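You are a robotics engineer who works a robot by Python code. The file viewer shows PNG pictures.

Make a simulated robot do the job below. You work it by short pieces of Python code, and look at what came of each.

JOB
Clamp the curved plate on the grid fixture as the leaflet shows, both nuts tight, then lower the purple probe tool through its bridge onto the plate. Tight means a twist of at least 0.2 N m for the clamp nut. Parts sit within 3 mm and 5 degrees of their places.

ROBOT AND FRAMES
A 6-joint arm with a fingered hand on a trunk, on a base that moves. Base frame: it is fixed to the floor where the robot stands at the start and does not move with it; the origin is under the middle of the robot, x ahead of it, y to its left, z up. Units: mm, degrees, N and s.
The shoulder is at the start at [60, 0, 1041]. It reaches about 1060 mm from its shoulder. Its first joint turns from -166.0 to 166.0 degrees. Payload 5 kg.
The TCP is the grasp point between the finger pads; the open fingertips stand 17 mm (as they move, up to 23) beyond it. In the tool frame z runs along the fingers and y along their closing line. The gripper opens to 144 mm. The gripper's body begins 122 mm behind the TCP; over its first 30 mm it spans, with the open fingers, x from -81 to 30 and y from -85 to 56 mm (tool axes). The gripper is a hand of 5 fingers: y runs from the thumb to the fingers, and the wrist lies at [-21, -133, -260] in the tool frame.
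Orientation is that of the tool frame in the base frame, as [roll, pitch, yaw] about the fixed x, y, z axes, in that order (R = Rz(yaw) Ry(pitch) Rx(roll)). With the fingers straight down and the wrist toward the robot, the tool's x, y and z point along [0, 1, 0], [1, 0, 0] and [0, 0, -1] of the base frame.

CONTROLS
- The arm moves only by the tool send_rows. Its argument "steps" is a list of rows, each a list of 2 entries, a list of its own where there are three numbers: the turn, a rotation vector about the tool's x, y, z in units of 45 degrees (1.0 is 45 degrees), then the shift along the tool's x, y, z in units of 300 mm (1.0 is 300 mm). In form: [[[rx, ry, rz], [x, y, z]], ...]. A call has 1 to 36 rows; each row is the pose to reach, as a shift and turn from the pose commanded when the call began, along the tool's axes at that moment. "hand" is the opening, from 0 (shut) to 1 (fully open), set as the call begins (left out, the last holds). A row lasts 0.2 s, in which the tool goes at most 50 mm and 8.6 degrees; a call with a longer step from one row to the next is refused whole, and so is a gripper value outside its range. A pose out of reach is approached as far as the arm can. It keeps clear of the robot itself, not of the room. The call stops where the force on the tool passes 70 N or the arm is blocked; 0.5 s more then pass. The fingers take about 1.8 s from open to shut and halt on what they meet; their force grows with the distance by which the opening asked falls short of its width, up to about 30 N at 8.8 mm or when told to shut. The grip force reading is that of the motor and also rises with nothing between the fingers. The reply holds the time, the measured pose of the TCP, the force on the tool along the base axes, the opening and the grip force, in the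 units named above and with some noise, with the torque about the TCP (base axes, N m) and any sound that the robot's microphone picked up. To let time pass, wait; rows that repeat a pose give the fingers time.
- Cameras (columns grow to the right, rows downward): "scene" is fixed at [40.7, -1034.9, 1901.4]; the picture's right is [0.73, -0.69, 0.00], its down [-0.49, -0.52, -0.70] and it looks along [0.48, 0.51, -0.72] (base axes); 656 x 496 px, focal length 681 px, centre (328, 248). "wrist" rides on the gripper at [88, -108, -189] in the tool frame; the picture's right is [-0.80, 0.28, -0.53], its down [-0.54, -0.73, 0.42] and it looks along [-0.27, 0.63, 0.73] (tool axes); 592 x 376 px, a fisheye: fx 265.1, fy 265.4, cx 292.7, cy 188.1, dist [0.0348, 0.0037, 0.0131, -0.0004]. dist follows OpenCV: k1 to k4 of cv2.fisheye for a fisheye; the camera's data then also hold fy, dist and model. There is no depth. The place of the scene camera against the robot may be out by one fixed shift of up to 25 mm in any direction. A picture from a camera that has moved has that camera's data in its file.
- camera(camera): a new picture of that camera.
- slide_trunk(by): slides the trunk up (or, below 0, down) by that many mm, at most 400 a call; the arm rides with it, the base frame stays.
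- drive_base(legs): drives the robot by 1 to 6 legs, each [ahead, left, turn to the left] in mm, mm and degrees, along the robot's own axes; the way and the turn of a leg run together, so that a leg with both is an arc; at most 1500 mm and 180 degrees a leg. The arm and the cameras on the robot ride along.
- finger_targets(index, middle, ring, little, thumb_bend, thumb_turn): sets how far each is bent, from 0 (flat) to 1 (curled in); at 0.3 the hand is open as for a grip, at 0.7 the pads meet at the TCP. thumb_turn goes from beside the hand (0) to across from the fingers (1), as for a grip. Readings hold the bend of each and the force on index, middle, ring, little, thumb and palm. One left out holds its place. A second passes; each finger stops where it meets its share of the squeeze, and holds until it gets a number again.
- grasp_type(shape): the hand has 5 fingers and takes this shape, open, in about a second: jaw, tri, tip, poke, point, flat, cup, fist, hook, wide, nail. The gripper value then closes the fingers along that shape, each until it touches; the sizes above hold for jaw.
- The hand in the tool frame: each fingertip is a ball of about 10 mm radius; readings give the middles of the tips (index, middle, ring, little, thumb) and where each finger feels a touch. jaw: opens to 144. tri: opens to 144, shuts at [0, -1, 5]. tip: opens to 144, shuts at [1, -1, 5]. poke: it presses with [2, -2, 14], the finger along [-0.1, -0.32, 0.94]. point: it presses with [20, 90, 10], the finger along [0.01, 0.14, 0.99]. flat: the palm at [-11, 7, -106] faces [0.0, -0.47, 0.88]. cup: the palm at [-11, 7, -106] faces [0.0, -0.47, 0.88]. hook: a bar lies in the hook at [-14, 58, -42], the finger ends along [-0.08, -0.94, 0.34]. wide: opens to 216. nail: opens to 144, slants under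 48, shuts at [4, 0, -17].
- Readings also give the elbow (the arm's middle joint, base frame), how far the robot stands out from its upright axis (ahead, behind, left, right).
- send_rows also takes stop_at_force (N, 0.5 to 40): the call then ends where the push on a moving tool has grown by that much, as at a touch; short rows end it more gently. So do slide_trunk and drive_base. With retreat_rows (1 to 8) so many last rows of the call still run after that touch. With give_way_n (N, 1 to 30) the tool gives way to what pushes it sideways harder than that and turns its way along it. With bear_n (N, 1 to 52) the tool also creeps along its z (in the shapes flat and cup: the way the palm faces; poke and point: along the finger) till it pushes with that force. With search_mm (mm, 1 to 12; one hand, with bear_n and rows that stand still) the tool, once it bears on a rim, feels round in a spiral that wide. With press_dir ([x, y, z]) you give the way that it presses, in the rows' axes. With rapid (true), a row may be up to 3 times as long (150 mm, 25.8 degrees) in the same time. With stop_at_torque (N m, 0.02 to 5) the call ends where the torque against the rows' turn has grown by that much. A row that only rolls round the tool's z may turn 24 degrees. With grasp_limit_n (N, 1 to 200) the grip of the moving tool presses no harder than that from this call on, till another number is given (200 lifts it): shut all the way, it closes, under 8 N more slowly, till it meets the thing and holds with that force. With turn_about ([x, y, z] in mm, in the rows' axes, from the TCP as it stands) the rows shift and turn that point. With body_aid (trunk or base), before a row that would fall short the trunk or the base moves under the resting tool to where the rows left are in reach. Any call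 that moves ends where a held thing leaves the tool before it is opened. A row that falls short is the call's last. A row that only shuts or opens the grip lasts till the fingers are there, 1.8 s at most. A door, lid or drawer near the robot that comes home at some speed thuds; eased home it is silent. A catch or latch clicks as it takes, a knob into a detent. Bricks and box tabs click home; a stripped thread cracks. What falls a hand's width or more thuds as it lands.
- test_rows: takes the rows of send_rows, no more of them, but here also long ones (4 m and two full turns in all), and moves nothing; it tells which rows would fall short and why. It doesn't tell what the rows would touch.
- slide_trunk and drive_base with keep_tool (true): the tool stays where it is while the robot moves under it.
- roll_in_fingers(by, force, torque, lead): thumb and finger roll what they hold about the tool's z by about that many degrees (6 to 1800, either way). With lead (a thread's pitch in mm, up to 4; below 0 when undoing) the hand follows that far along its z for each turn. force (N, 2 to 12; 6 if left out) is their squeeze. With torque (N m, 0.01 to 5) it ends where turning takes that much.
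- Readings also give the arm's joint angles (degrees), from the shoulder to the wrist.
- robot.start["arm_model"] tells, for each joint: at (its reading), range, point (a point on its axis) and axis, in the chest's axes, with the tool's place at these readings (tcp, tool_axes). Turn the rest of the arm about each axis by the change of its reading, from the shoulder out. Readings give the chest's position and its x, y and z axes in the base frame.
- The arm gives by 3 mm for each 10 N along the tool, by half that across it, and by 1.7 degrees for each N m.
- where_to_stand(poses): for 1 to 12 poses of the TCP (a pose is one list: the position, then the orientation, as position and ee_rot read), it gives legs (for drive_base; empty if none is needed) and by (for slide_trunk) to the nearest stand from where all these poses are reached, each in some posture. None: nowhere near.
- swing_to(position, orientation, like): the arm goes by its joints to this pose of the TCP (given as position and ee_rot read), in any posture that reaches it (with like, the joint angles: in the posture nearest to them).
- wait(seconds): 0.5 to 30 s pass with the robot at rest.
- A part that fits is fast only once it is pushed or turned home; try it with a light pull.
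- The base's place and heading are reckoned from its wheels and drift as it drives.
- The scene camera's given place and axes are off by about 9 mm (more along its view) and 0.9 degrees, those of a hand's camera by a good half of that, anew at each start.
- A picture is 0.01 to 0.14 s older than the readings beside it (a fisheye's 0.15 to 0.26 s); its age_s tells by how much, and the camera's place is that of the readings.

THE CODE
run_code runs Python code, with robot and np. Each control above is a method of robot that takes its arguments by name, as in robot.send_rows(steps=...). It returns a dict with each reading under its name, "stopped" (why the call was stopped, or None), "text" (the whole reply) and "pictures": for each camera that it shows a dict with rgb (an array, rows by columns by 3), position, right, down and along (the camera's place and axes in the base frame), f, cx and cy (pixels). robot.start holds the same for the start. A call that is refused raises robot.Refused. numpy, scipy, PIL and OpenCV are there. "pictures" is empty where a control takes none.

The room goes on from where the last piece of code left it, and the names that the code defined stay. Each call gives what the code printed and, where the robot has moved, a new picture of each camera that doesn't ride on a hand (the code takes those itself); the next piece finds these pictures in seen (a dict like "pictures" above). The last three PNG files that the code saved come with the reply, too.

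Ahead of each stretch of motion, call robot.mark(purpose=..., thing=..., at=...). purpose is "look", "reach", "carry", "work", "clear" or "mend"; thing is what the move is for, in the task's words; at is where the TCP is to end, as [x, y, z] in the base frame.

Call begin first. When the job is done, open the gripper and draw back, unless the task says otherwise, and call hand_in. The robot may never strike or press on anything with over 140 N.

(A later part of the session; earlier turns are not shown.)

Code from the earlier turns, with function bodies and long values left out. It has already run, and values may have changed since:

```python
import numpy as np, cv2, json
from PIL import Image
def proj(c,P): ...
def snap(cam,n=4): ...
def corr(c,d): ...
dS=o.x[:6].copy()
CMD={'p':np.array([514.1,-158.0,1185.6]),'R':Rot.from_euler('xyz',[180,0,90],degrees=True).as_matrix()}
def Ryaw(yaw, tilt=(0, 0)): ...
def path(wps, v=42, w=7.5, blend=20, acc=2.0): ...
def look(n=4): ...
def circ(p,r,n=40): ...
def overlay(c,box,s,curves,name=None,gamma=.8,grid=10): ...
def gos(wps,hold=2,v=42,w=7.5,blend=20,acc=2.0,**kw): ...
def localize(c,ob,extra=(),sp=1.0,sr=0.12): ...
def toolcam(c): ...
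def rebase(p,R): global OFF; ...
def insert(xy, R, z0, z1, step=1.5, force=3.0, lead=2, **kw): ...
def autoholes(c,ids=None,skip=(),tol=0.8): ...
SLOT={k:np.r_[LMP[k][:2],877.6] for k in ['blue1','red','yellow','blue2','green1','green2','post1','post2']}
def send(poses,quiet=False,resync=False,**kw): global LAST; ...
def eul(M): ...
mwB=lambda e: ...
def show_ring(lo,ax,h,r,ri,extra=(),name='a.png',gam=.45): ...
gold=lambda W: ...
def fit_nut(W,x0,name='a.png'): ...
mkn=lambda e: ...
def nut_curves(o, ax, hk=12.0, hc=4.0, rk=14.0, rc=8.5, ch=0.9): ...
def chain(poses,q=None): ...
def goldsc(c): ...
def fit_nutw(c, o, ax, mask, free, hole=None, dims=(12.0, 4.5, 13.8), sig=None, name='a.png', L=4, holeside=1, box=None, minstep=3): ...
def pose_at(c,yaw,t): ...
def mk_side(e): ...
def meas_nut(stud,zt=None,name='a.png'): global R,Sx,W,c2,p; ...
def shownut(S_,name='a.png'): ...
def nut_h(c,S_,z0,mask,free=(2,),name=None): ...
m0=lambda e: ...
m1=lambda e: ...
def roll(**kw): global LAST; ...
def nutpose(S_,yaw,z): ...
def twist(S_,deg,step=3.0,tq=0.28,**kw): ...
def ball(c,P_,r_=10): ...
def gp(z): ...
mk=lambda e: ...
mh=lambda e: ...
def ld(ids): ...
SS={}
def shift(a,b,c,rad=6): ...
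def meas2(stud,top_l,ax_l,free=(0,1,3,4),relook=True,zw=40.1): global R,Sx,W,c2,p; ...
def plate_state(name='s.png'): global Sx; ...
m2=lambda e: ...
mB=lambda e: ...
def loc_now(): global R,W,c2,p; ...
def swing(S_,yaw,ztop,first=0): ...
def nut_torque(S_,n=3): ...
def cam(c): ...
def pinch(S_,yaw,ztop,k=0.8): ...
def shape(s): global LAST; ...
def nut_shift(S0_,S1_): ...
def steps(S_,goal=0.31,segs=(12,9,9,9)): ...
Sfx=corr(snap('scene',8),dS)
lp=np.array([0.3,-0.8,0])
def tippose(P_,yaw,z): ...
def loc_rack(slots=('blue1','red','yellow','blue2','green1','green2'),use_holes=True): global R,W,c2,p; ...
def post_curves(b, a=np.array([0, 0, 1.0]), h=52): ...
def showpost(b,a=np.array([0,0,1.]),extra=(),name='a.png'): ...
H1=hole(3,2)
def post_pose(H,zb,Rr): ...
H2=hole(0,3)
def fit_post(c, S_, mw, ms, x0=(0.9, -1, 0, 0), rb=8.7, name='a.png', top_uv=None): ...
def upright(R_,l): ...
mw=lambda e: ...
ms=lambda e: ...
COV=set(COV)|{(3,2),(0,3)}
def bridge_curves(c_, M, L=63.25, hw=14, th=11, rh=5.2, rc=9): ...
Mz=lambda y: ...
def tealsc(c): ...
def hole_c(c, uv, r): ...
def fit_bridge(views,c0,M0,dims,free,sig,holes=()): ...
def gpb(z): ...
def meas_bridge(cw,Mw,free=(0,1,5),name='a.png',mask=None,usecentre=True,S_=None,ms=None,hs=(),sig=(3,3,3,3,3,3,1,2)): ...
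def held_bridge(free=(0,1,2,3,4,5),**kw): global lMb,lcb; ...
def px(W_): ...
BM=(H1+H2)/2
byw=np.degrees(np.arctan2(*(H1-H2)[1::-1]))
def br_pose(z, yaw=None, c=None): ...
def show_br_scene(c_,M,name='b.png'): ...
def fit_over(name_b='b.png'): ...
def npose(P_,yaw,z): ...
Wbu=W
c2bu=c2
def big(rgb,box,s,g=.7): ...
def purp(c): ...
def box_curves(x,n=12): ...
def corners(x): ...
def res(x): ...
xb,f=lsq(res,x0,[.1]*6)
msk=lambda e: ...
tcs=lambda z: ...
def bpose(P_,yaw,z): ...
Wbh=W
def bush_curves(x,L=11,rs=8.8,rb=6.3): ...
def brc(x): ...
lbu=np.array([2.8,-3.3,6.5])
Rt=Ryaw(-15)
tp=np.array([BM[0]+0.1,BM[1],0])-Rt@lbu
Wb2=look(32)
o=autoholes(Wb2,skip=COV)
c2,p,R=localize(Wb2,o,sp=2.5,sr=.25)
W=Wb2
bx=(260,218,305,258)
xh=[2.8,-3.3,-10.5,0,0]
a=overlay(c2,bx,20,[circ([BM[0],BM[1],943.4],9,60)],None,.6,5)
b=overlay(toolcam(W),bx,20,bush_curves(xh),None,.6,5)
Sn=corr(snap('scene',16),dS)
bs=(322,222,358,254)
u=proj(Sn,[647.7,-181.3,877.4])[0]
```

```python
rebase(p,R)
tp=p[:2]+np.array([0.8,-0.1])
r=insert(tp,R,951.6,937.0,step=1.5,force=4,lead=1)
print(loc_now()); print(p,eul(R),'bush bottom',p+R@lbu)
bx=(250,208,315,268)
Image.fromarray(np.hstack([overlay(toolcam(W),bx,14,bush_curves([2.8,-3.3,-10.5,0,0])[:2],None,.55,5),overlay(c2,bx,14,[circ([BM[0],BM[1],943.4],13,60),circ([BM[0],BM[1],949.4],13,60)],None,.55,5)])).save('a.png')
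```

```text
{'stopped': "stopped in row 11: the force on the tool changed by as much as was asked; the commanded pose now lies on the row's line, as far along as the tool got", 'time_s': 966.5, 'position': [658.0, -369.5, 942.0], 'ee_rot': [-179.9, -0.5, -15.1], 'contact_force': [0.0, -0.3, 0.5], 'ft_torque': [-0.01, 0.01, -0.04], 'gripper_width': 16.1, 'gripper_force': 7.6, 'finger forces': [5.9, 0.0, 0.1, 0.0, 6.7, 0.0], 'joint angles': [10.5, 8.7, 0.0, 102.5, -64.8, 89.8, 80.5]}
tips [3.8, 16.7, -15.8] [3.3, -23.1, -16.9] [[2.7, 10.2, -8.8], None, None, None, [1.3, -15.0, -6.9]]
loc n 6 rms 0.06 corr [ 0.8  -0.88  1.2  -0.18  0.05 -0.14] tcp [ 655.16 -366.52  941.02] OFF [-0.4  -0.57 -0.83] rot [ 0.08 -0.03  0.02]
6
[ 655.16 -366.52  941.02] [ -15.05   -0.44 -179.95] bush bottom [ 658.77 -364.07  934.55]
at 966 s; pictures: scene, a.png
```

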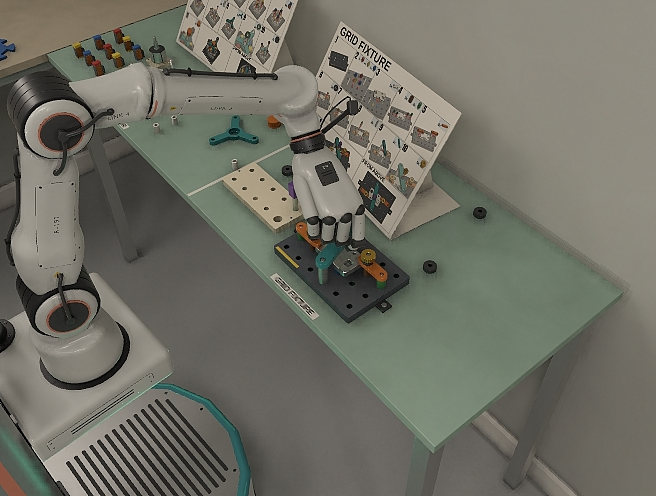

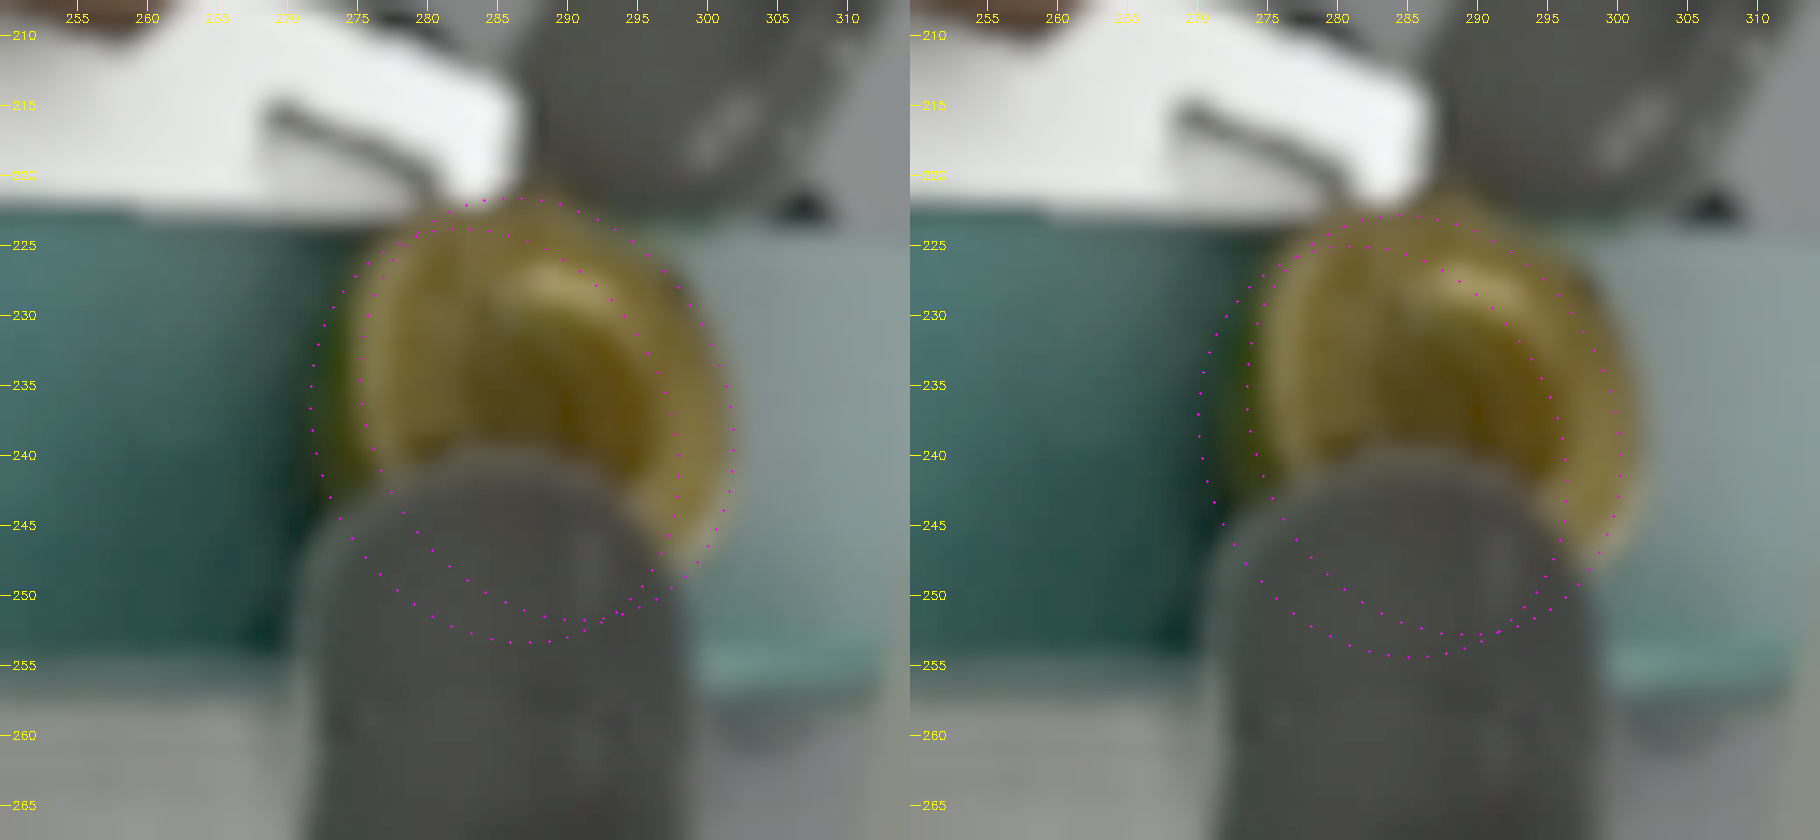

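```python
robot.mark(purpose='work',thing='gold bush',at=[655.2,-366.5,939.0])
rebase(p,R)
r=send([(CMD['p'],CMD['R'])]*4,bear_n=3,resync=True); print(r['text'][-400:]); print(r['fingertips'][0],r['fingertips'][4],r.get('touch'))
print(loc_now()); print(p,eul(R),'bush bottom',p+R@lbu)
Image.fromarray(np.hstack([overlay(toolcam(W),bx,14,bush_curves([2.8,-3.3,-10.5,0,0])[:2],None,.55,5),overlay(c2,bx,14,[circ([BM[0],BM[1],943.4],13,60),circ([BM[0],BM[1],949.4],13,60)],None,.55,5)])).save('a.png')
```

```text
{'stopped': None, 'time_s': 967.5, 'position': [657.6, -370.2, 941.1], 'ee_rot': [-179.9, -0.5, -15.1], 'contact_force': [0.8, -1.4, 1.8], 'ft_torque': [-0.03, -0.02, -0.01], 'gripper_width': 16.7, 'gripper_force': 7.3, 'finger forces': [6.7, 0.1, 0.1, 0.0, 7.4, 0.1], 'joint angles': [10.5, 8.6, 0.0, 102.7, -64.8, 89.7, 80.6]}

joint angles: [10.5, 8.6, 0.0, 102.7, -64.8, 89.7, 80.6]
elbow: [275.4, -163.9, 1312.4]
joints allow a turn about the tool's z of: [150.0, -70.0]
trunk travel left (down, up): [-380.0, 210.0]
robot x, y, heading: [129.6, -146.7, -0.1]
stands out: [663.0, 319.0, 319.0, 319.0]
chest position: [128.8, -146.8, 970.6]
chest axes: [[1.0, 0.0005, -0.0008], [-0.0005, 1.0, -0.0001], [0.0008, 0.0001, 1.0]]
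[3.8, 16.7, -15.8] [3.3, -23.1, -16.9] [[3.0, 9.9, -9.0], None, None, None, [0.8, -15.2, -8.5]]
loc n 6 rms 0.04 corr [ 1.22 -0.1   1.52  0.01  0.03  0.07] tcp [ 654.75 -366.44  940.99] OFF [-2.85  3.76 -0.11] rot [-0.1   0.02 -0.01]
6
[ 654.75 -366.44  940.99] [-15.09  -0.52 180.  ] bush bottom [ 658.36 -364.    934.51]
at 967 s; pictures: scene, a.png
```

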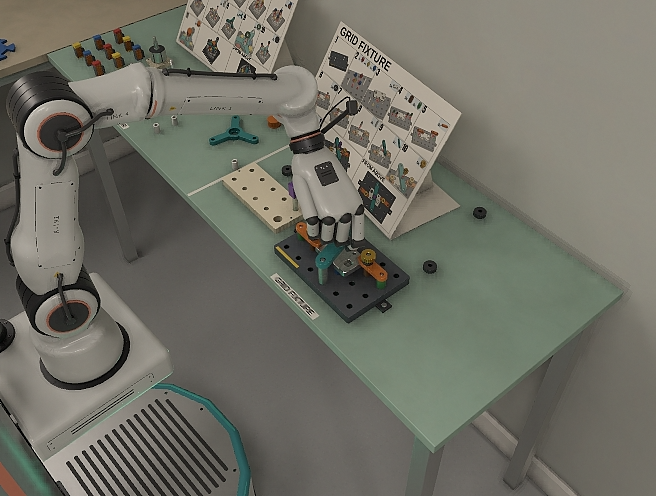

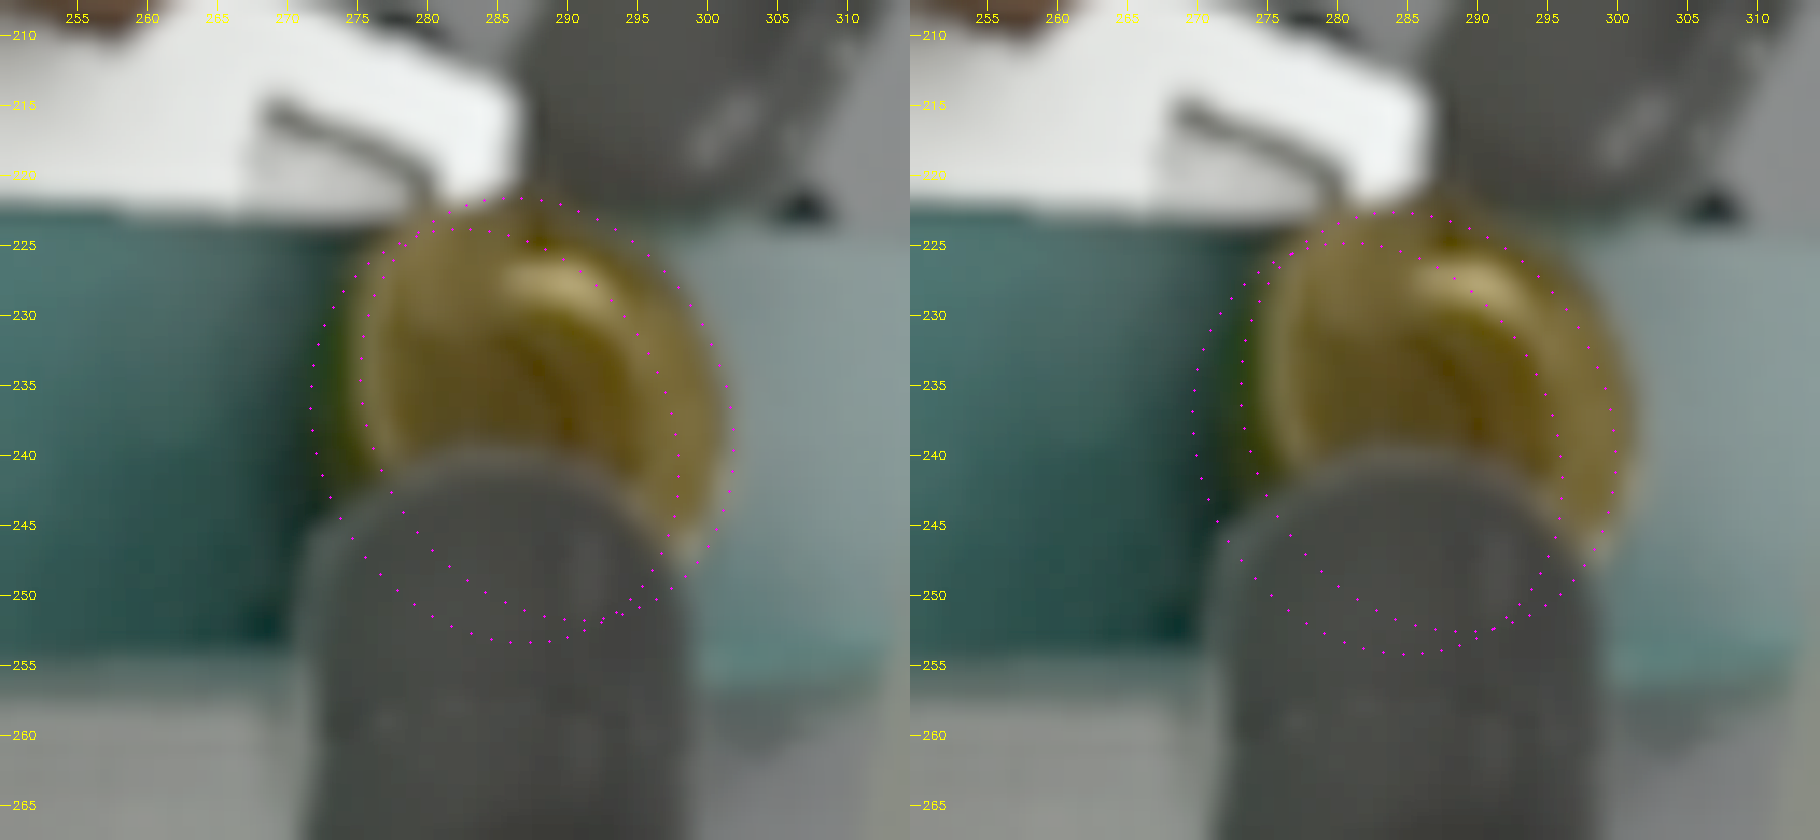

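```python
robot.mark(purpose='clear',thing='gold bush',at=[654.8,-366.4,975.0])
rebase(p,R)
r=send([(CMD['p'],CMD['R'])]*2,hand=0.26); print(r['fingertips'][0],r['fingertips'][4],r.get('touch'))
assert max(r['finger forces'])<1.5
PB=np.array([695.4,-184.1])
robot.mark(purpose='reach',thing='purple probe tool',at=[695.0,-185.0,938.0])
wps=[(p+[0,0,40],Ryaw(-15)),tippose(PB,-4,992)]
gos(wps,hold=2,v=34,blend=25)
shape('tip')
loc_rack(('blue1','red','yellow','blue2','green1','green2','post1','post2'))
print(p,eul(R))
Wpr=W; c2pr=c2
Image.fromarray(cv2.resize(W['rgb'],None,fx=1.6,fy=1.6)).save('w.png')
Sn=corr(snap('scene',16),dS)
bs=(322,222,358,254)
Image.fromarray(np.hstack([overlay(Sn,bs,24,[],None,.6,10),overlay(Sn,bs,24,[circ([BM[0],BM[1],943.4],13,60),circ([BM[0],BM[1],949.4],13,60)],None,.6,10)])).save('c.png')
```

```text
{'stopped': None, 'time_s': 969.4, 'position': [657.6, -368.6, 940.3], 'ee_rot': [180.0, -0.5, -15.1], 'contact_force': [0.0, -0.4, -0.4], 'ft_torque': [0.05, 0.02, 0.01], 'gripper_width': 37.4, 'gripper_force': 0.0, 'finger forces': [0.1, 0.0, 0.0, 0.0, 0.1, 0.0], 'joint angles': [10.5, 8.7, 0.0, 102.7, -64.8, 89.6, 80.7]}
[3.1, 29.0, -15.7] [3.8, -30.9, -17.1] None
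{'stopped': None, 'time_s': 971.7, 'position': [697.5, -187.4, 991.6], 'ee_rot': [180.0, 0.0, -3.8], 'contact_force': [-0.7, -0.5, -0.3], 'ft_torque': [0.0, 0.03, -0.03], 'gripper_width': 37.4, 'gripper_force': 0.0, 'finger forces': [0.0, 0.0, 0.0, 0.1, 0.0, 0.0], 'joint angles': [-10.5, 9.5, 0.0, 94.3, -69.1, 105.6, 76.3]}
[697.6, -187.5, 991.4] [[-0.1, 79.6, 5.1], [-13.9, -4.6, -67.0], [-36.2, -9.4, -78.7], [-50.7, -11.2, -87.5], [0.8, -80.8, 3.5]] 136.4
loc2 rms 0.67 [ 1.33 -1.55  0.59 -0.2   0.02 -0.07] tcp [ 695.78 -185.06  992.28] OFF [ 0.73 -0.18  0.28]
6 5
[ 695.78 -185.06  992.28] [  -3.77    0.15 -179.73]
at 973 s; pictures: scene, w.png, c.png
```

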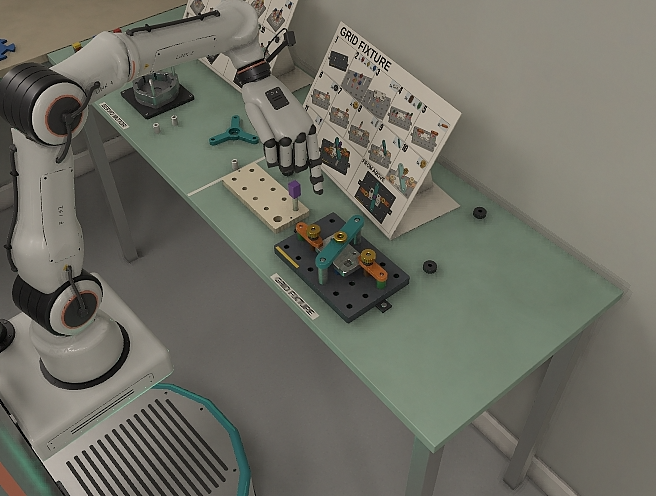

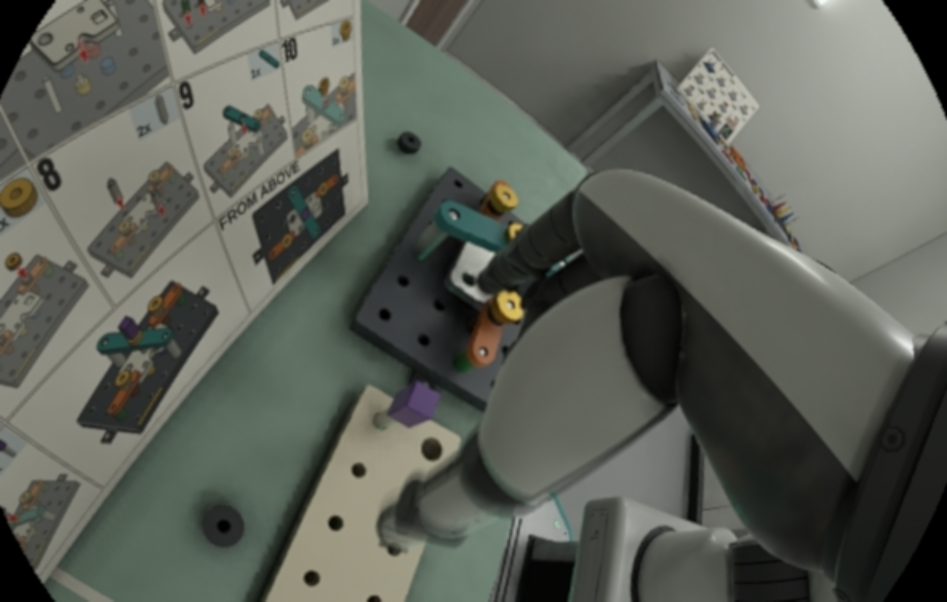

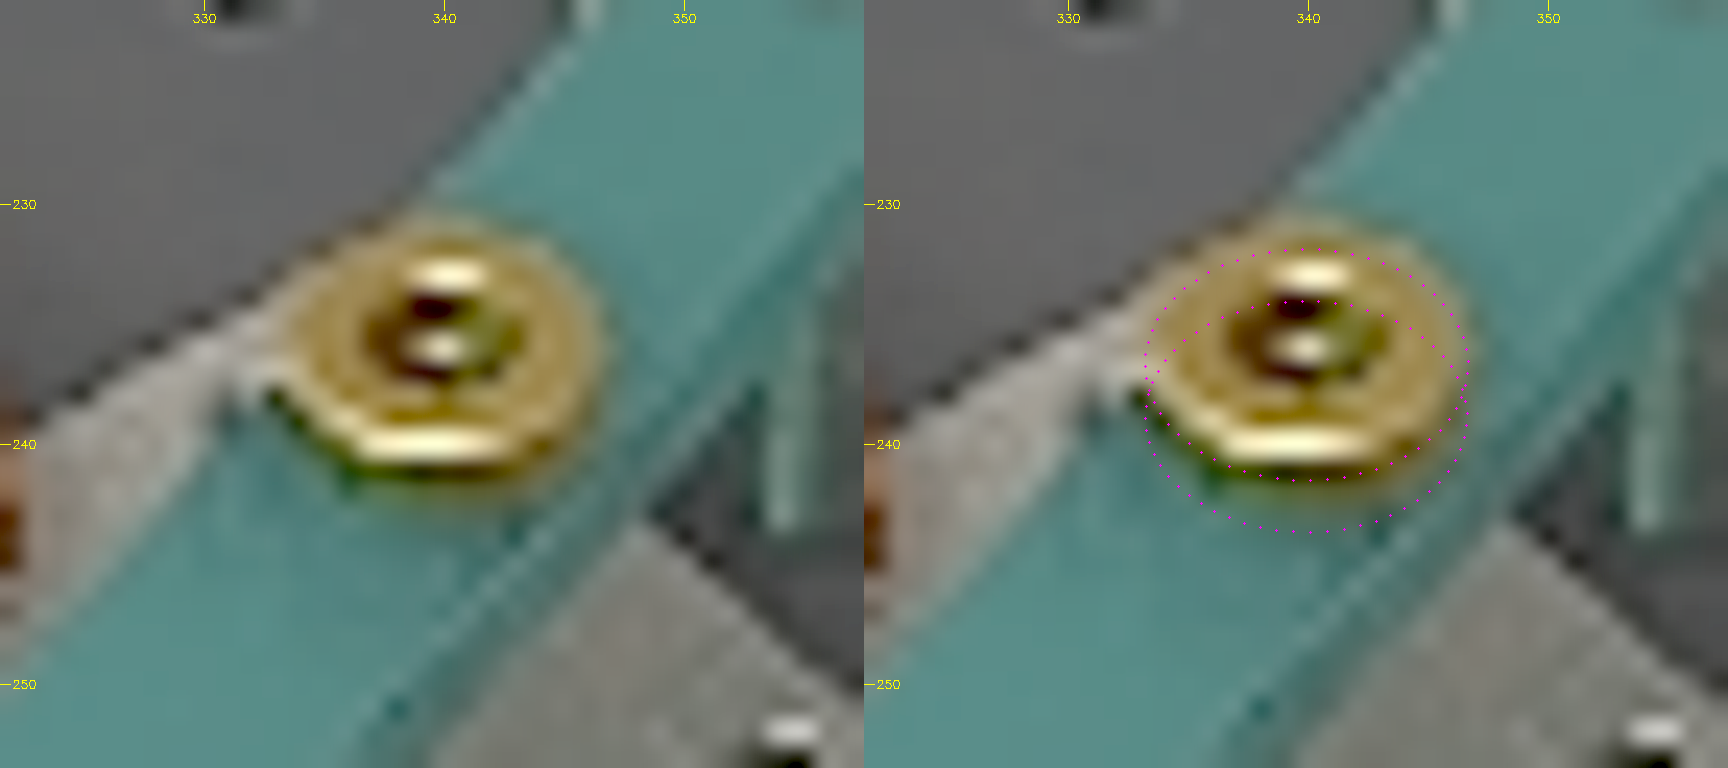

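```python
def side(Sa,c0,name=None,s=30):
    u=proj(Sa,c0+np.array([0,0,3]))[0]; b=(int(u[0])-14,int(u[1])-12,int(u[0])+15,int(u[1])+12)
    return overlay(Sa,b,s,[circ(c0,13,60),circ(c0+np.array([0,0,6.]),13,60)],None,.7,10)
S0=corr(SS['390'],dS) if False else SS['390']
print(list(SS.keys()))
Image.fromarray(np.hstack([side(Sfx,np.array([647.7,-181.3,877.4])),side(Sn,np.array([BM[0],BM[1],943.4]))])).save('a.png')
W=look(24); c2=dict(c2pr); c2['rgb']=W['rgb']
u=proj(c2,[BM[0],BM[1],946])[0]; print(u)
overlay(c2,(int(u[0])-55,int(u[1])-30,int(u[0])+25,int(u[1])+30),16,[circ([BM[0],BM[1],943.4],13,60),circ([BM[0],BM[1],949.4],13,60)]+brc([BM[0],BM[1],byw])[2:],'b.png',.7,5);
Image.fromarray(big(W['rgb'],(35,165,150,285),9,.7)).save('c.png')
```

```text
['390', '396', '419', '507', '514', '525', '530']
[321.24 149.77]
at 973 s; pictures: a.png, b.png, c.png
```

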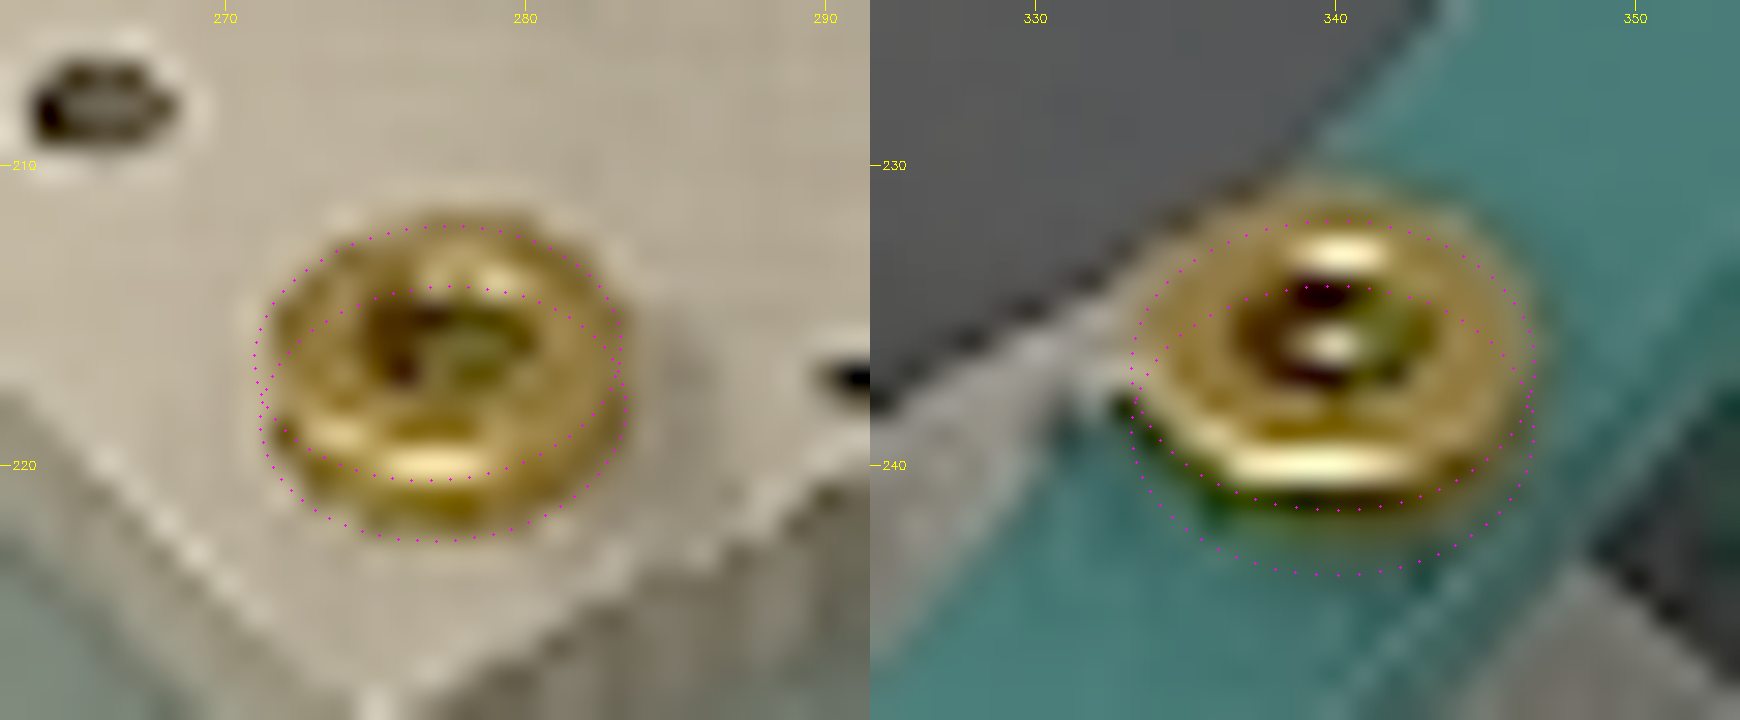

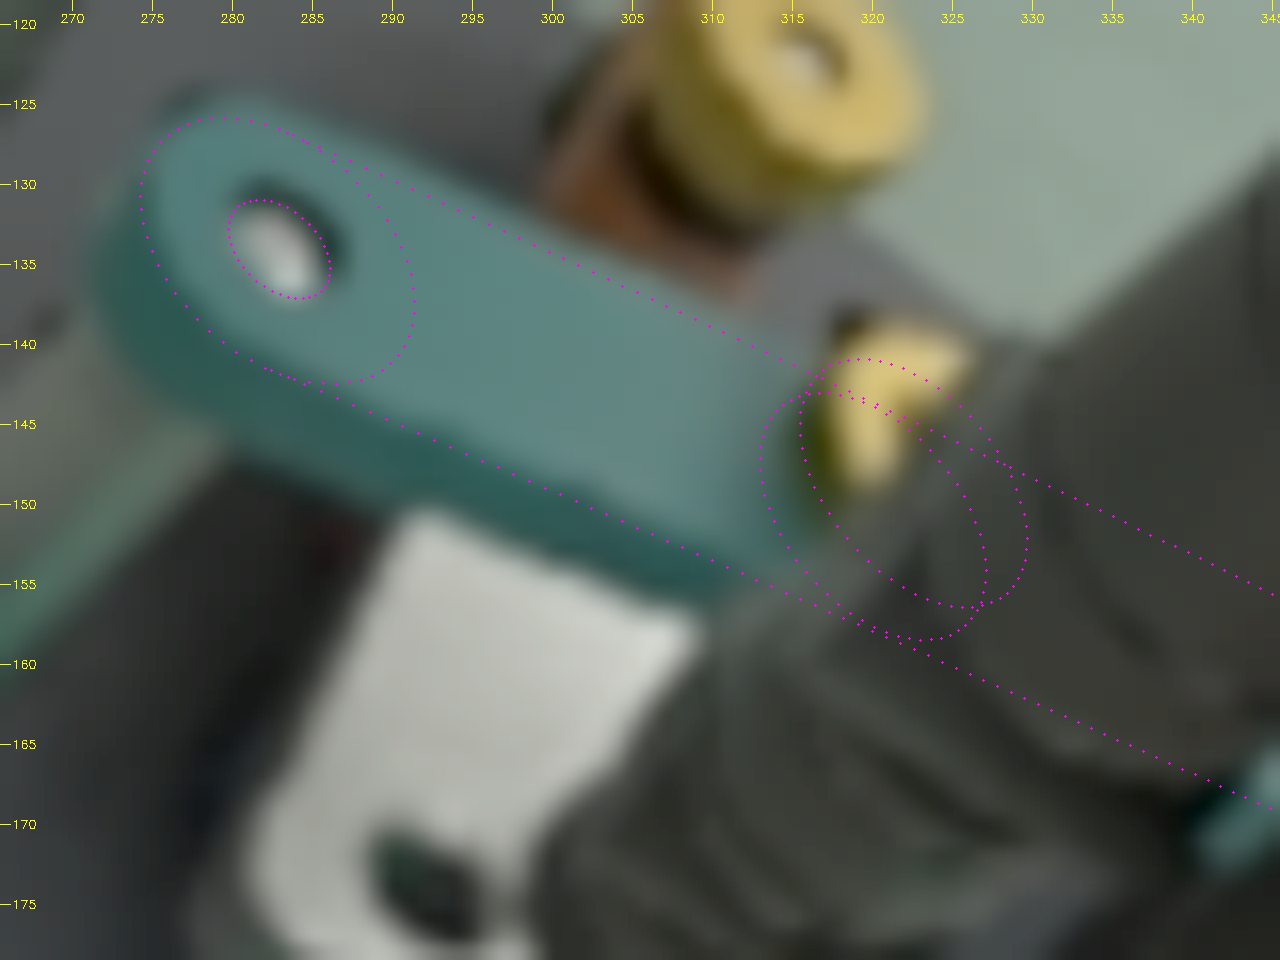

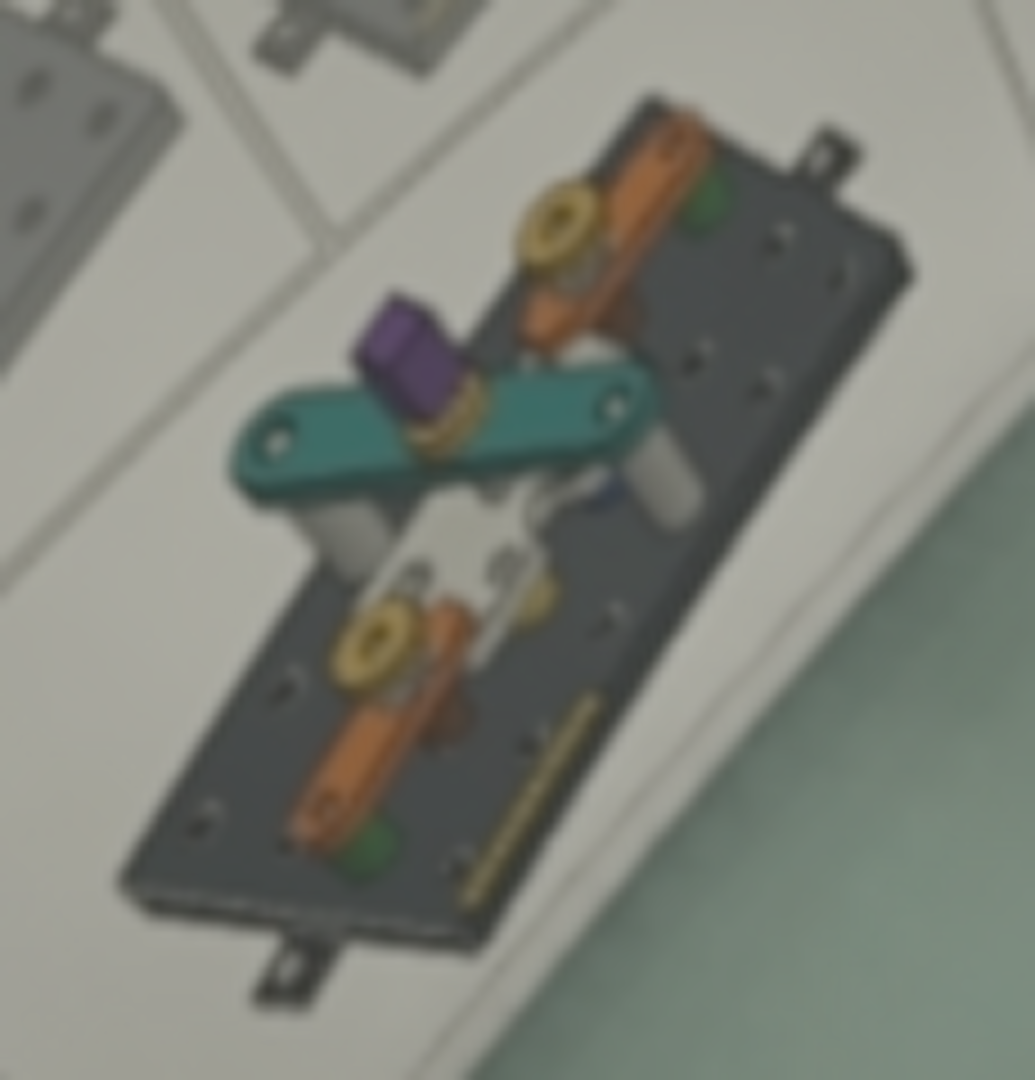

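```python
o=autoholes(Wbh,skip=COV); cbh,_,_=localize(Wbh,o,sp=2.5,sr=.25)
cbu=dict(c2bu); cbu['rgb']=Wbu['rgb']
cpr=dict(c2pr); cpr['rgb']=c2['rgb']
def brfull(z1,z0,hw=14,dx=0,dy=0):
    a=np.radians(byw); M=np.array([[np.cos(a),-np.sin(a),0],[np.sin(a),np.cos(a),0],[0,0,1]])
    return bridge_curves(np.array([BM[0]+dx,BM[1]+dy,z1]),M,hw=hw,th=z1-z0,rh=5.6,rc=9.5)
ims=[]
for z1 in (943.4,945.4):
    cv=brfull(z1,932.4)
    ims.append(np.hstack([overlay(cbu,(198,25,330,85),7,cv,None,.7,10),overlay(Sn,(312,208,372,268),7,cv,None,.8,10)[:420],overlay(cpr,(266,118,326,178),7,cv,None,.7,10)]))
Image.fromarray(np.vstack(ims)).save('a.png')
Image.fromarray(np.hstack([overlay(Sn,(312,208,372,268),15,brfull(z1,932.4)[:4],None,.8,10) for z1 in (943.4,945.4)])).save('b.png')
Image.fromarray(np.vstack([overlay(cbu,(198,25,330,85),13,brfull(z1,932.4),None,.7,10) for z1 in (943.4,945.4)])).save('c.png')
```

```text
loc n 7 rms 0.11 corr [ 0.52 -1.35  2.77 -0.23  0.34 -0.24] tcp [ 656.35 -366.32  964.36] OFF [ -38.69 -181.44  -27.64] rot [ 0.1  -0.62 11.08]
at 973 s; pictures: a.png, b.png, c.png
```

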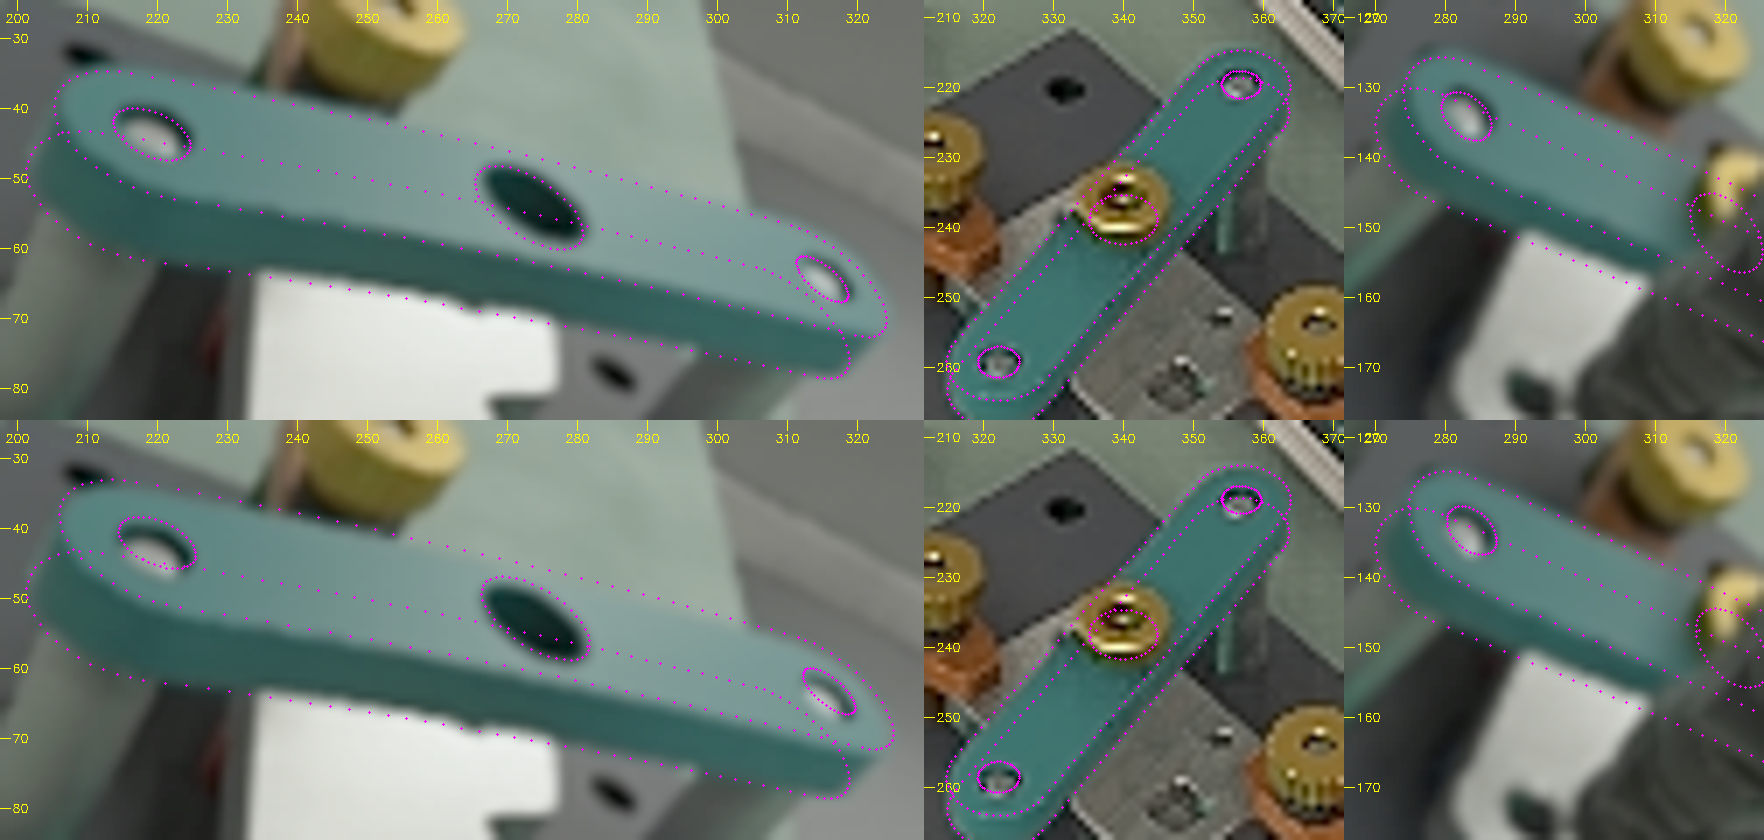

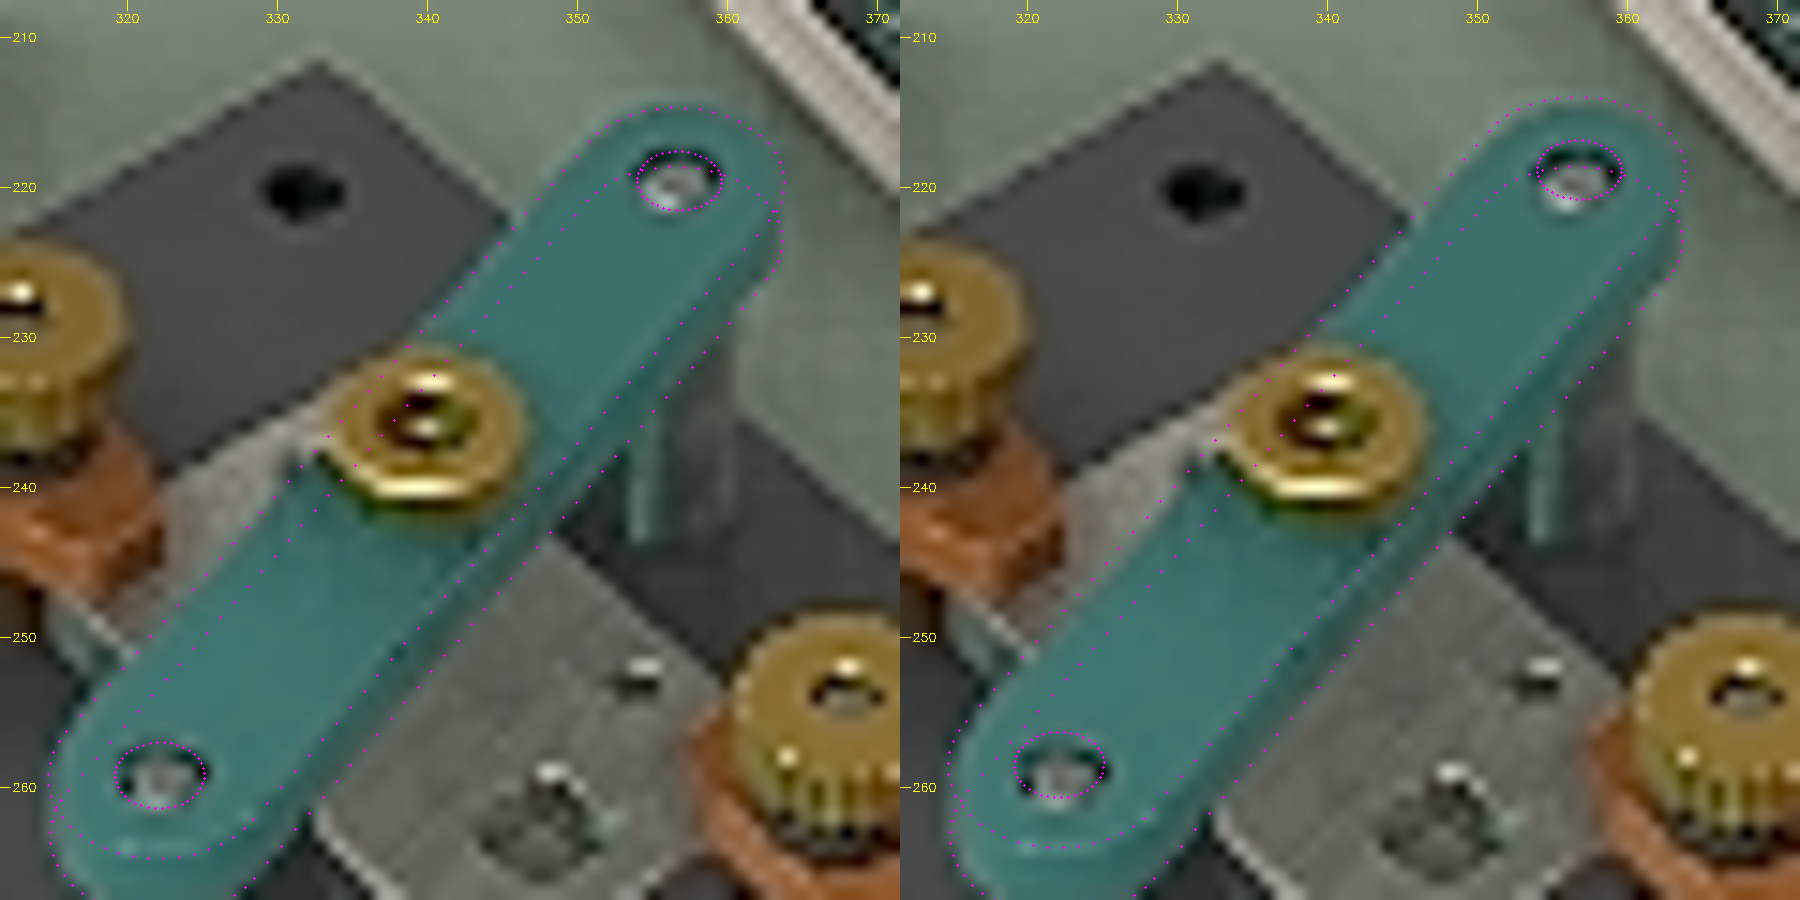

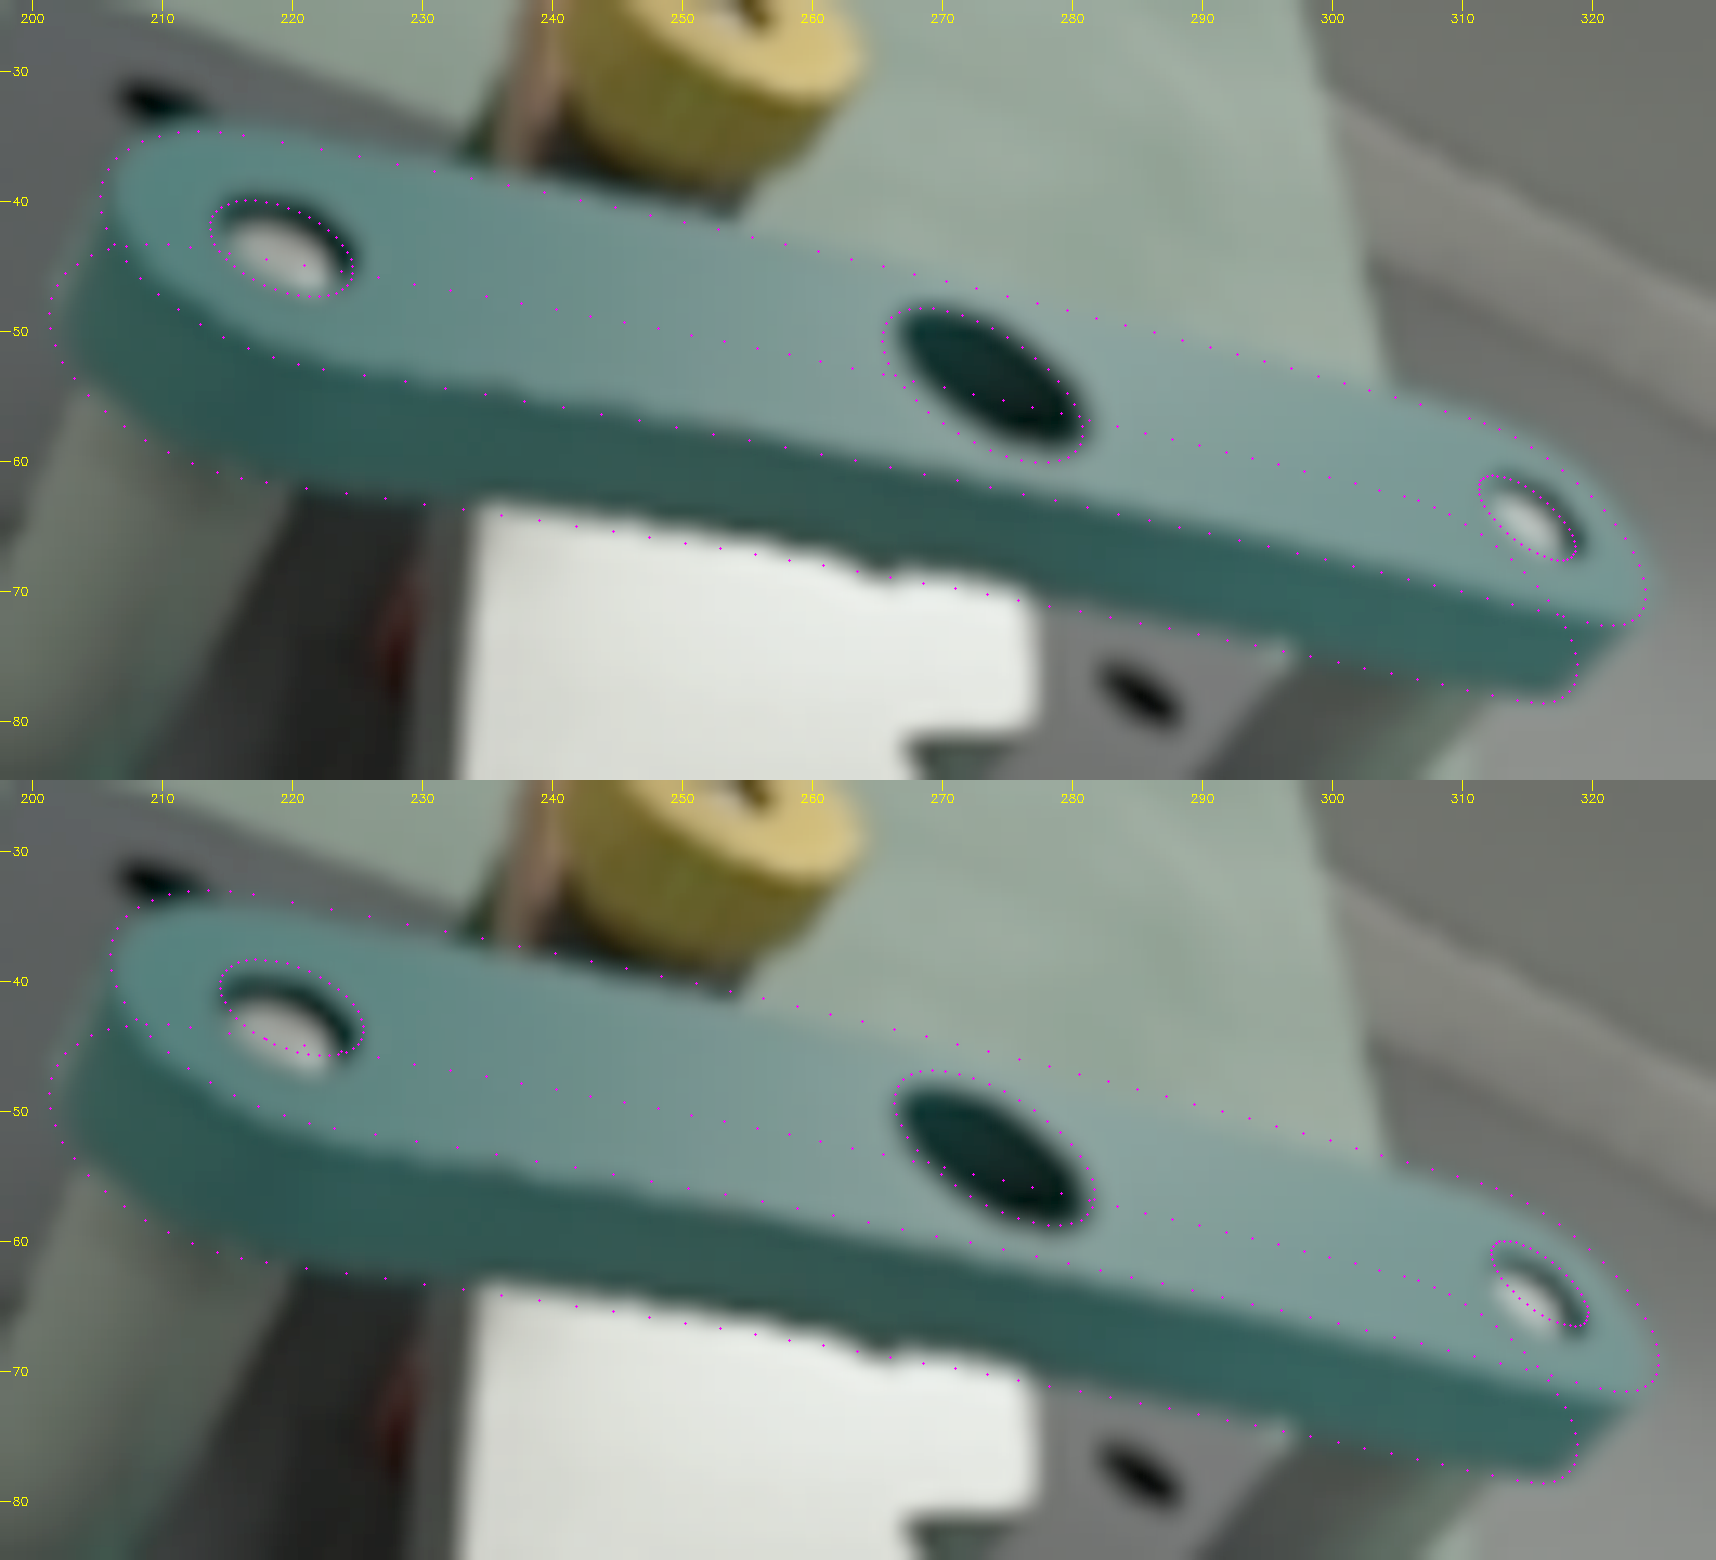

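```python
loc_rack(('blue1','red','yellow','blue2','green1','green2','post1','post2'))
print(p,eul(R))
rebase(p,R)
tp,tR=tippose(PB,-3.7,942)
ps=path([(tp,tR)],9,5,20,1.5); print(len(ps))
r=send(ps+[ps[-1]]*2,hand=0.22); print(r['fingertips'][0],r['fingertips'][4],r.get('touch'))
SLOT['bush']=np.array([647.7,-181.0,877.6])
loc_rack(('blue1','red','yellow','blue2','green1','green2','post1','post2'))
print(p,eul(R),'pinch',p+R@lp)
Wpg=look(24); cpg=dict(c2); cpg['rgb']=Wpg['rgb']
Image.fromarray(cv2.resize(W['rgb'],None,fx=1.6,fy=1.6)).save('w.png')
u=proj(cpg,[BM[0],BM[1],946])[0]; print(u)
overlay(cpg,(int(u[0])-55,int(u[1])-30,int(u[0])+45,int(u[1])+30),16,[circ([BM[0],BM[1],943.9],13,60),circ([BM[0],BM[1],951.9],13,60)]+brfull(943.9,932.4)[:4],'b.png',.7,5);
u=proj(cpg,[PB[0],PB[1],930])[0]
overlay(cpg,(int(u[0])-45,int(u[1])-40,int(u[0])+45,int(u[1])+40),11,box_curves(xb)+[circ([xb[0],xb[1],877.4],6,40)],'a.png',.7,5);
```

```text
loc2 rms 0.49 [ 1.25 -0.95  0.7  -0.13 -0.01 -0.04] tcp [ 695.76 -184.9   991.85] OFF [ 0.71 -0.02 -0.15]
5 5
[ 695.76 -184.9   991.85] [  -3.75    0.08 -179.78]
8
{'stopped': None, 'time_s': 975.4, 'position': [695.1, -187.2, 941.5], 'ee_rot': [-179.9, 0.0, -3.8], 'contact_force': [-1.1, 0.3, 0.1], 'ft_torque': [0.02, -0.01, 0.03], 'gripper_width': 29.9, 'gripper_force': 0.1, 'finger forces': [0.1, 0.0, 0.0, 0.0, 0.0, 0.0], 'joint angles': [-10.5, 10.9, 0.0, 99.7, -66.0, 98.2, 83.6]}
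[-0.3, 25.5, 6.4] [0.3, -28.0, 5.6] None
loc2 rms 0.18 [ 0.27  0.61  2.22 -0.08  0.03  0.04] tcp [ 693.82 -184.34  941.54] OFF [-1.23  0.54 -0.46]
5 4
[ 693.82 -184.34  941.54] [  -3.82    0.06 -179.88] pinch [ 694.17 -183.56  941.54]
[343.18 129.59]
at 975 s; pictures: scene, w.png, b.png, a.png
```

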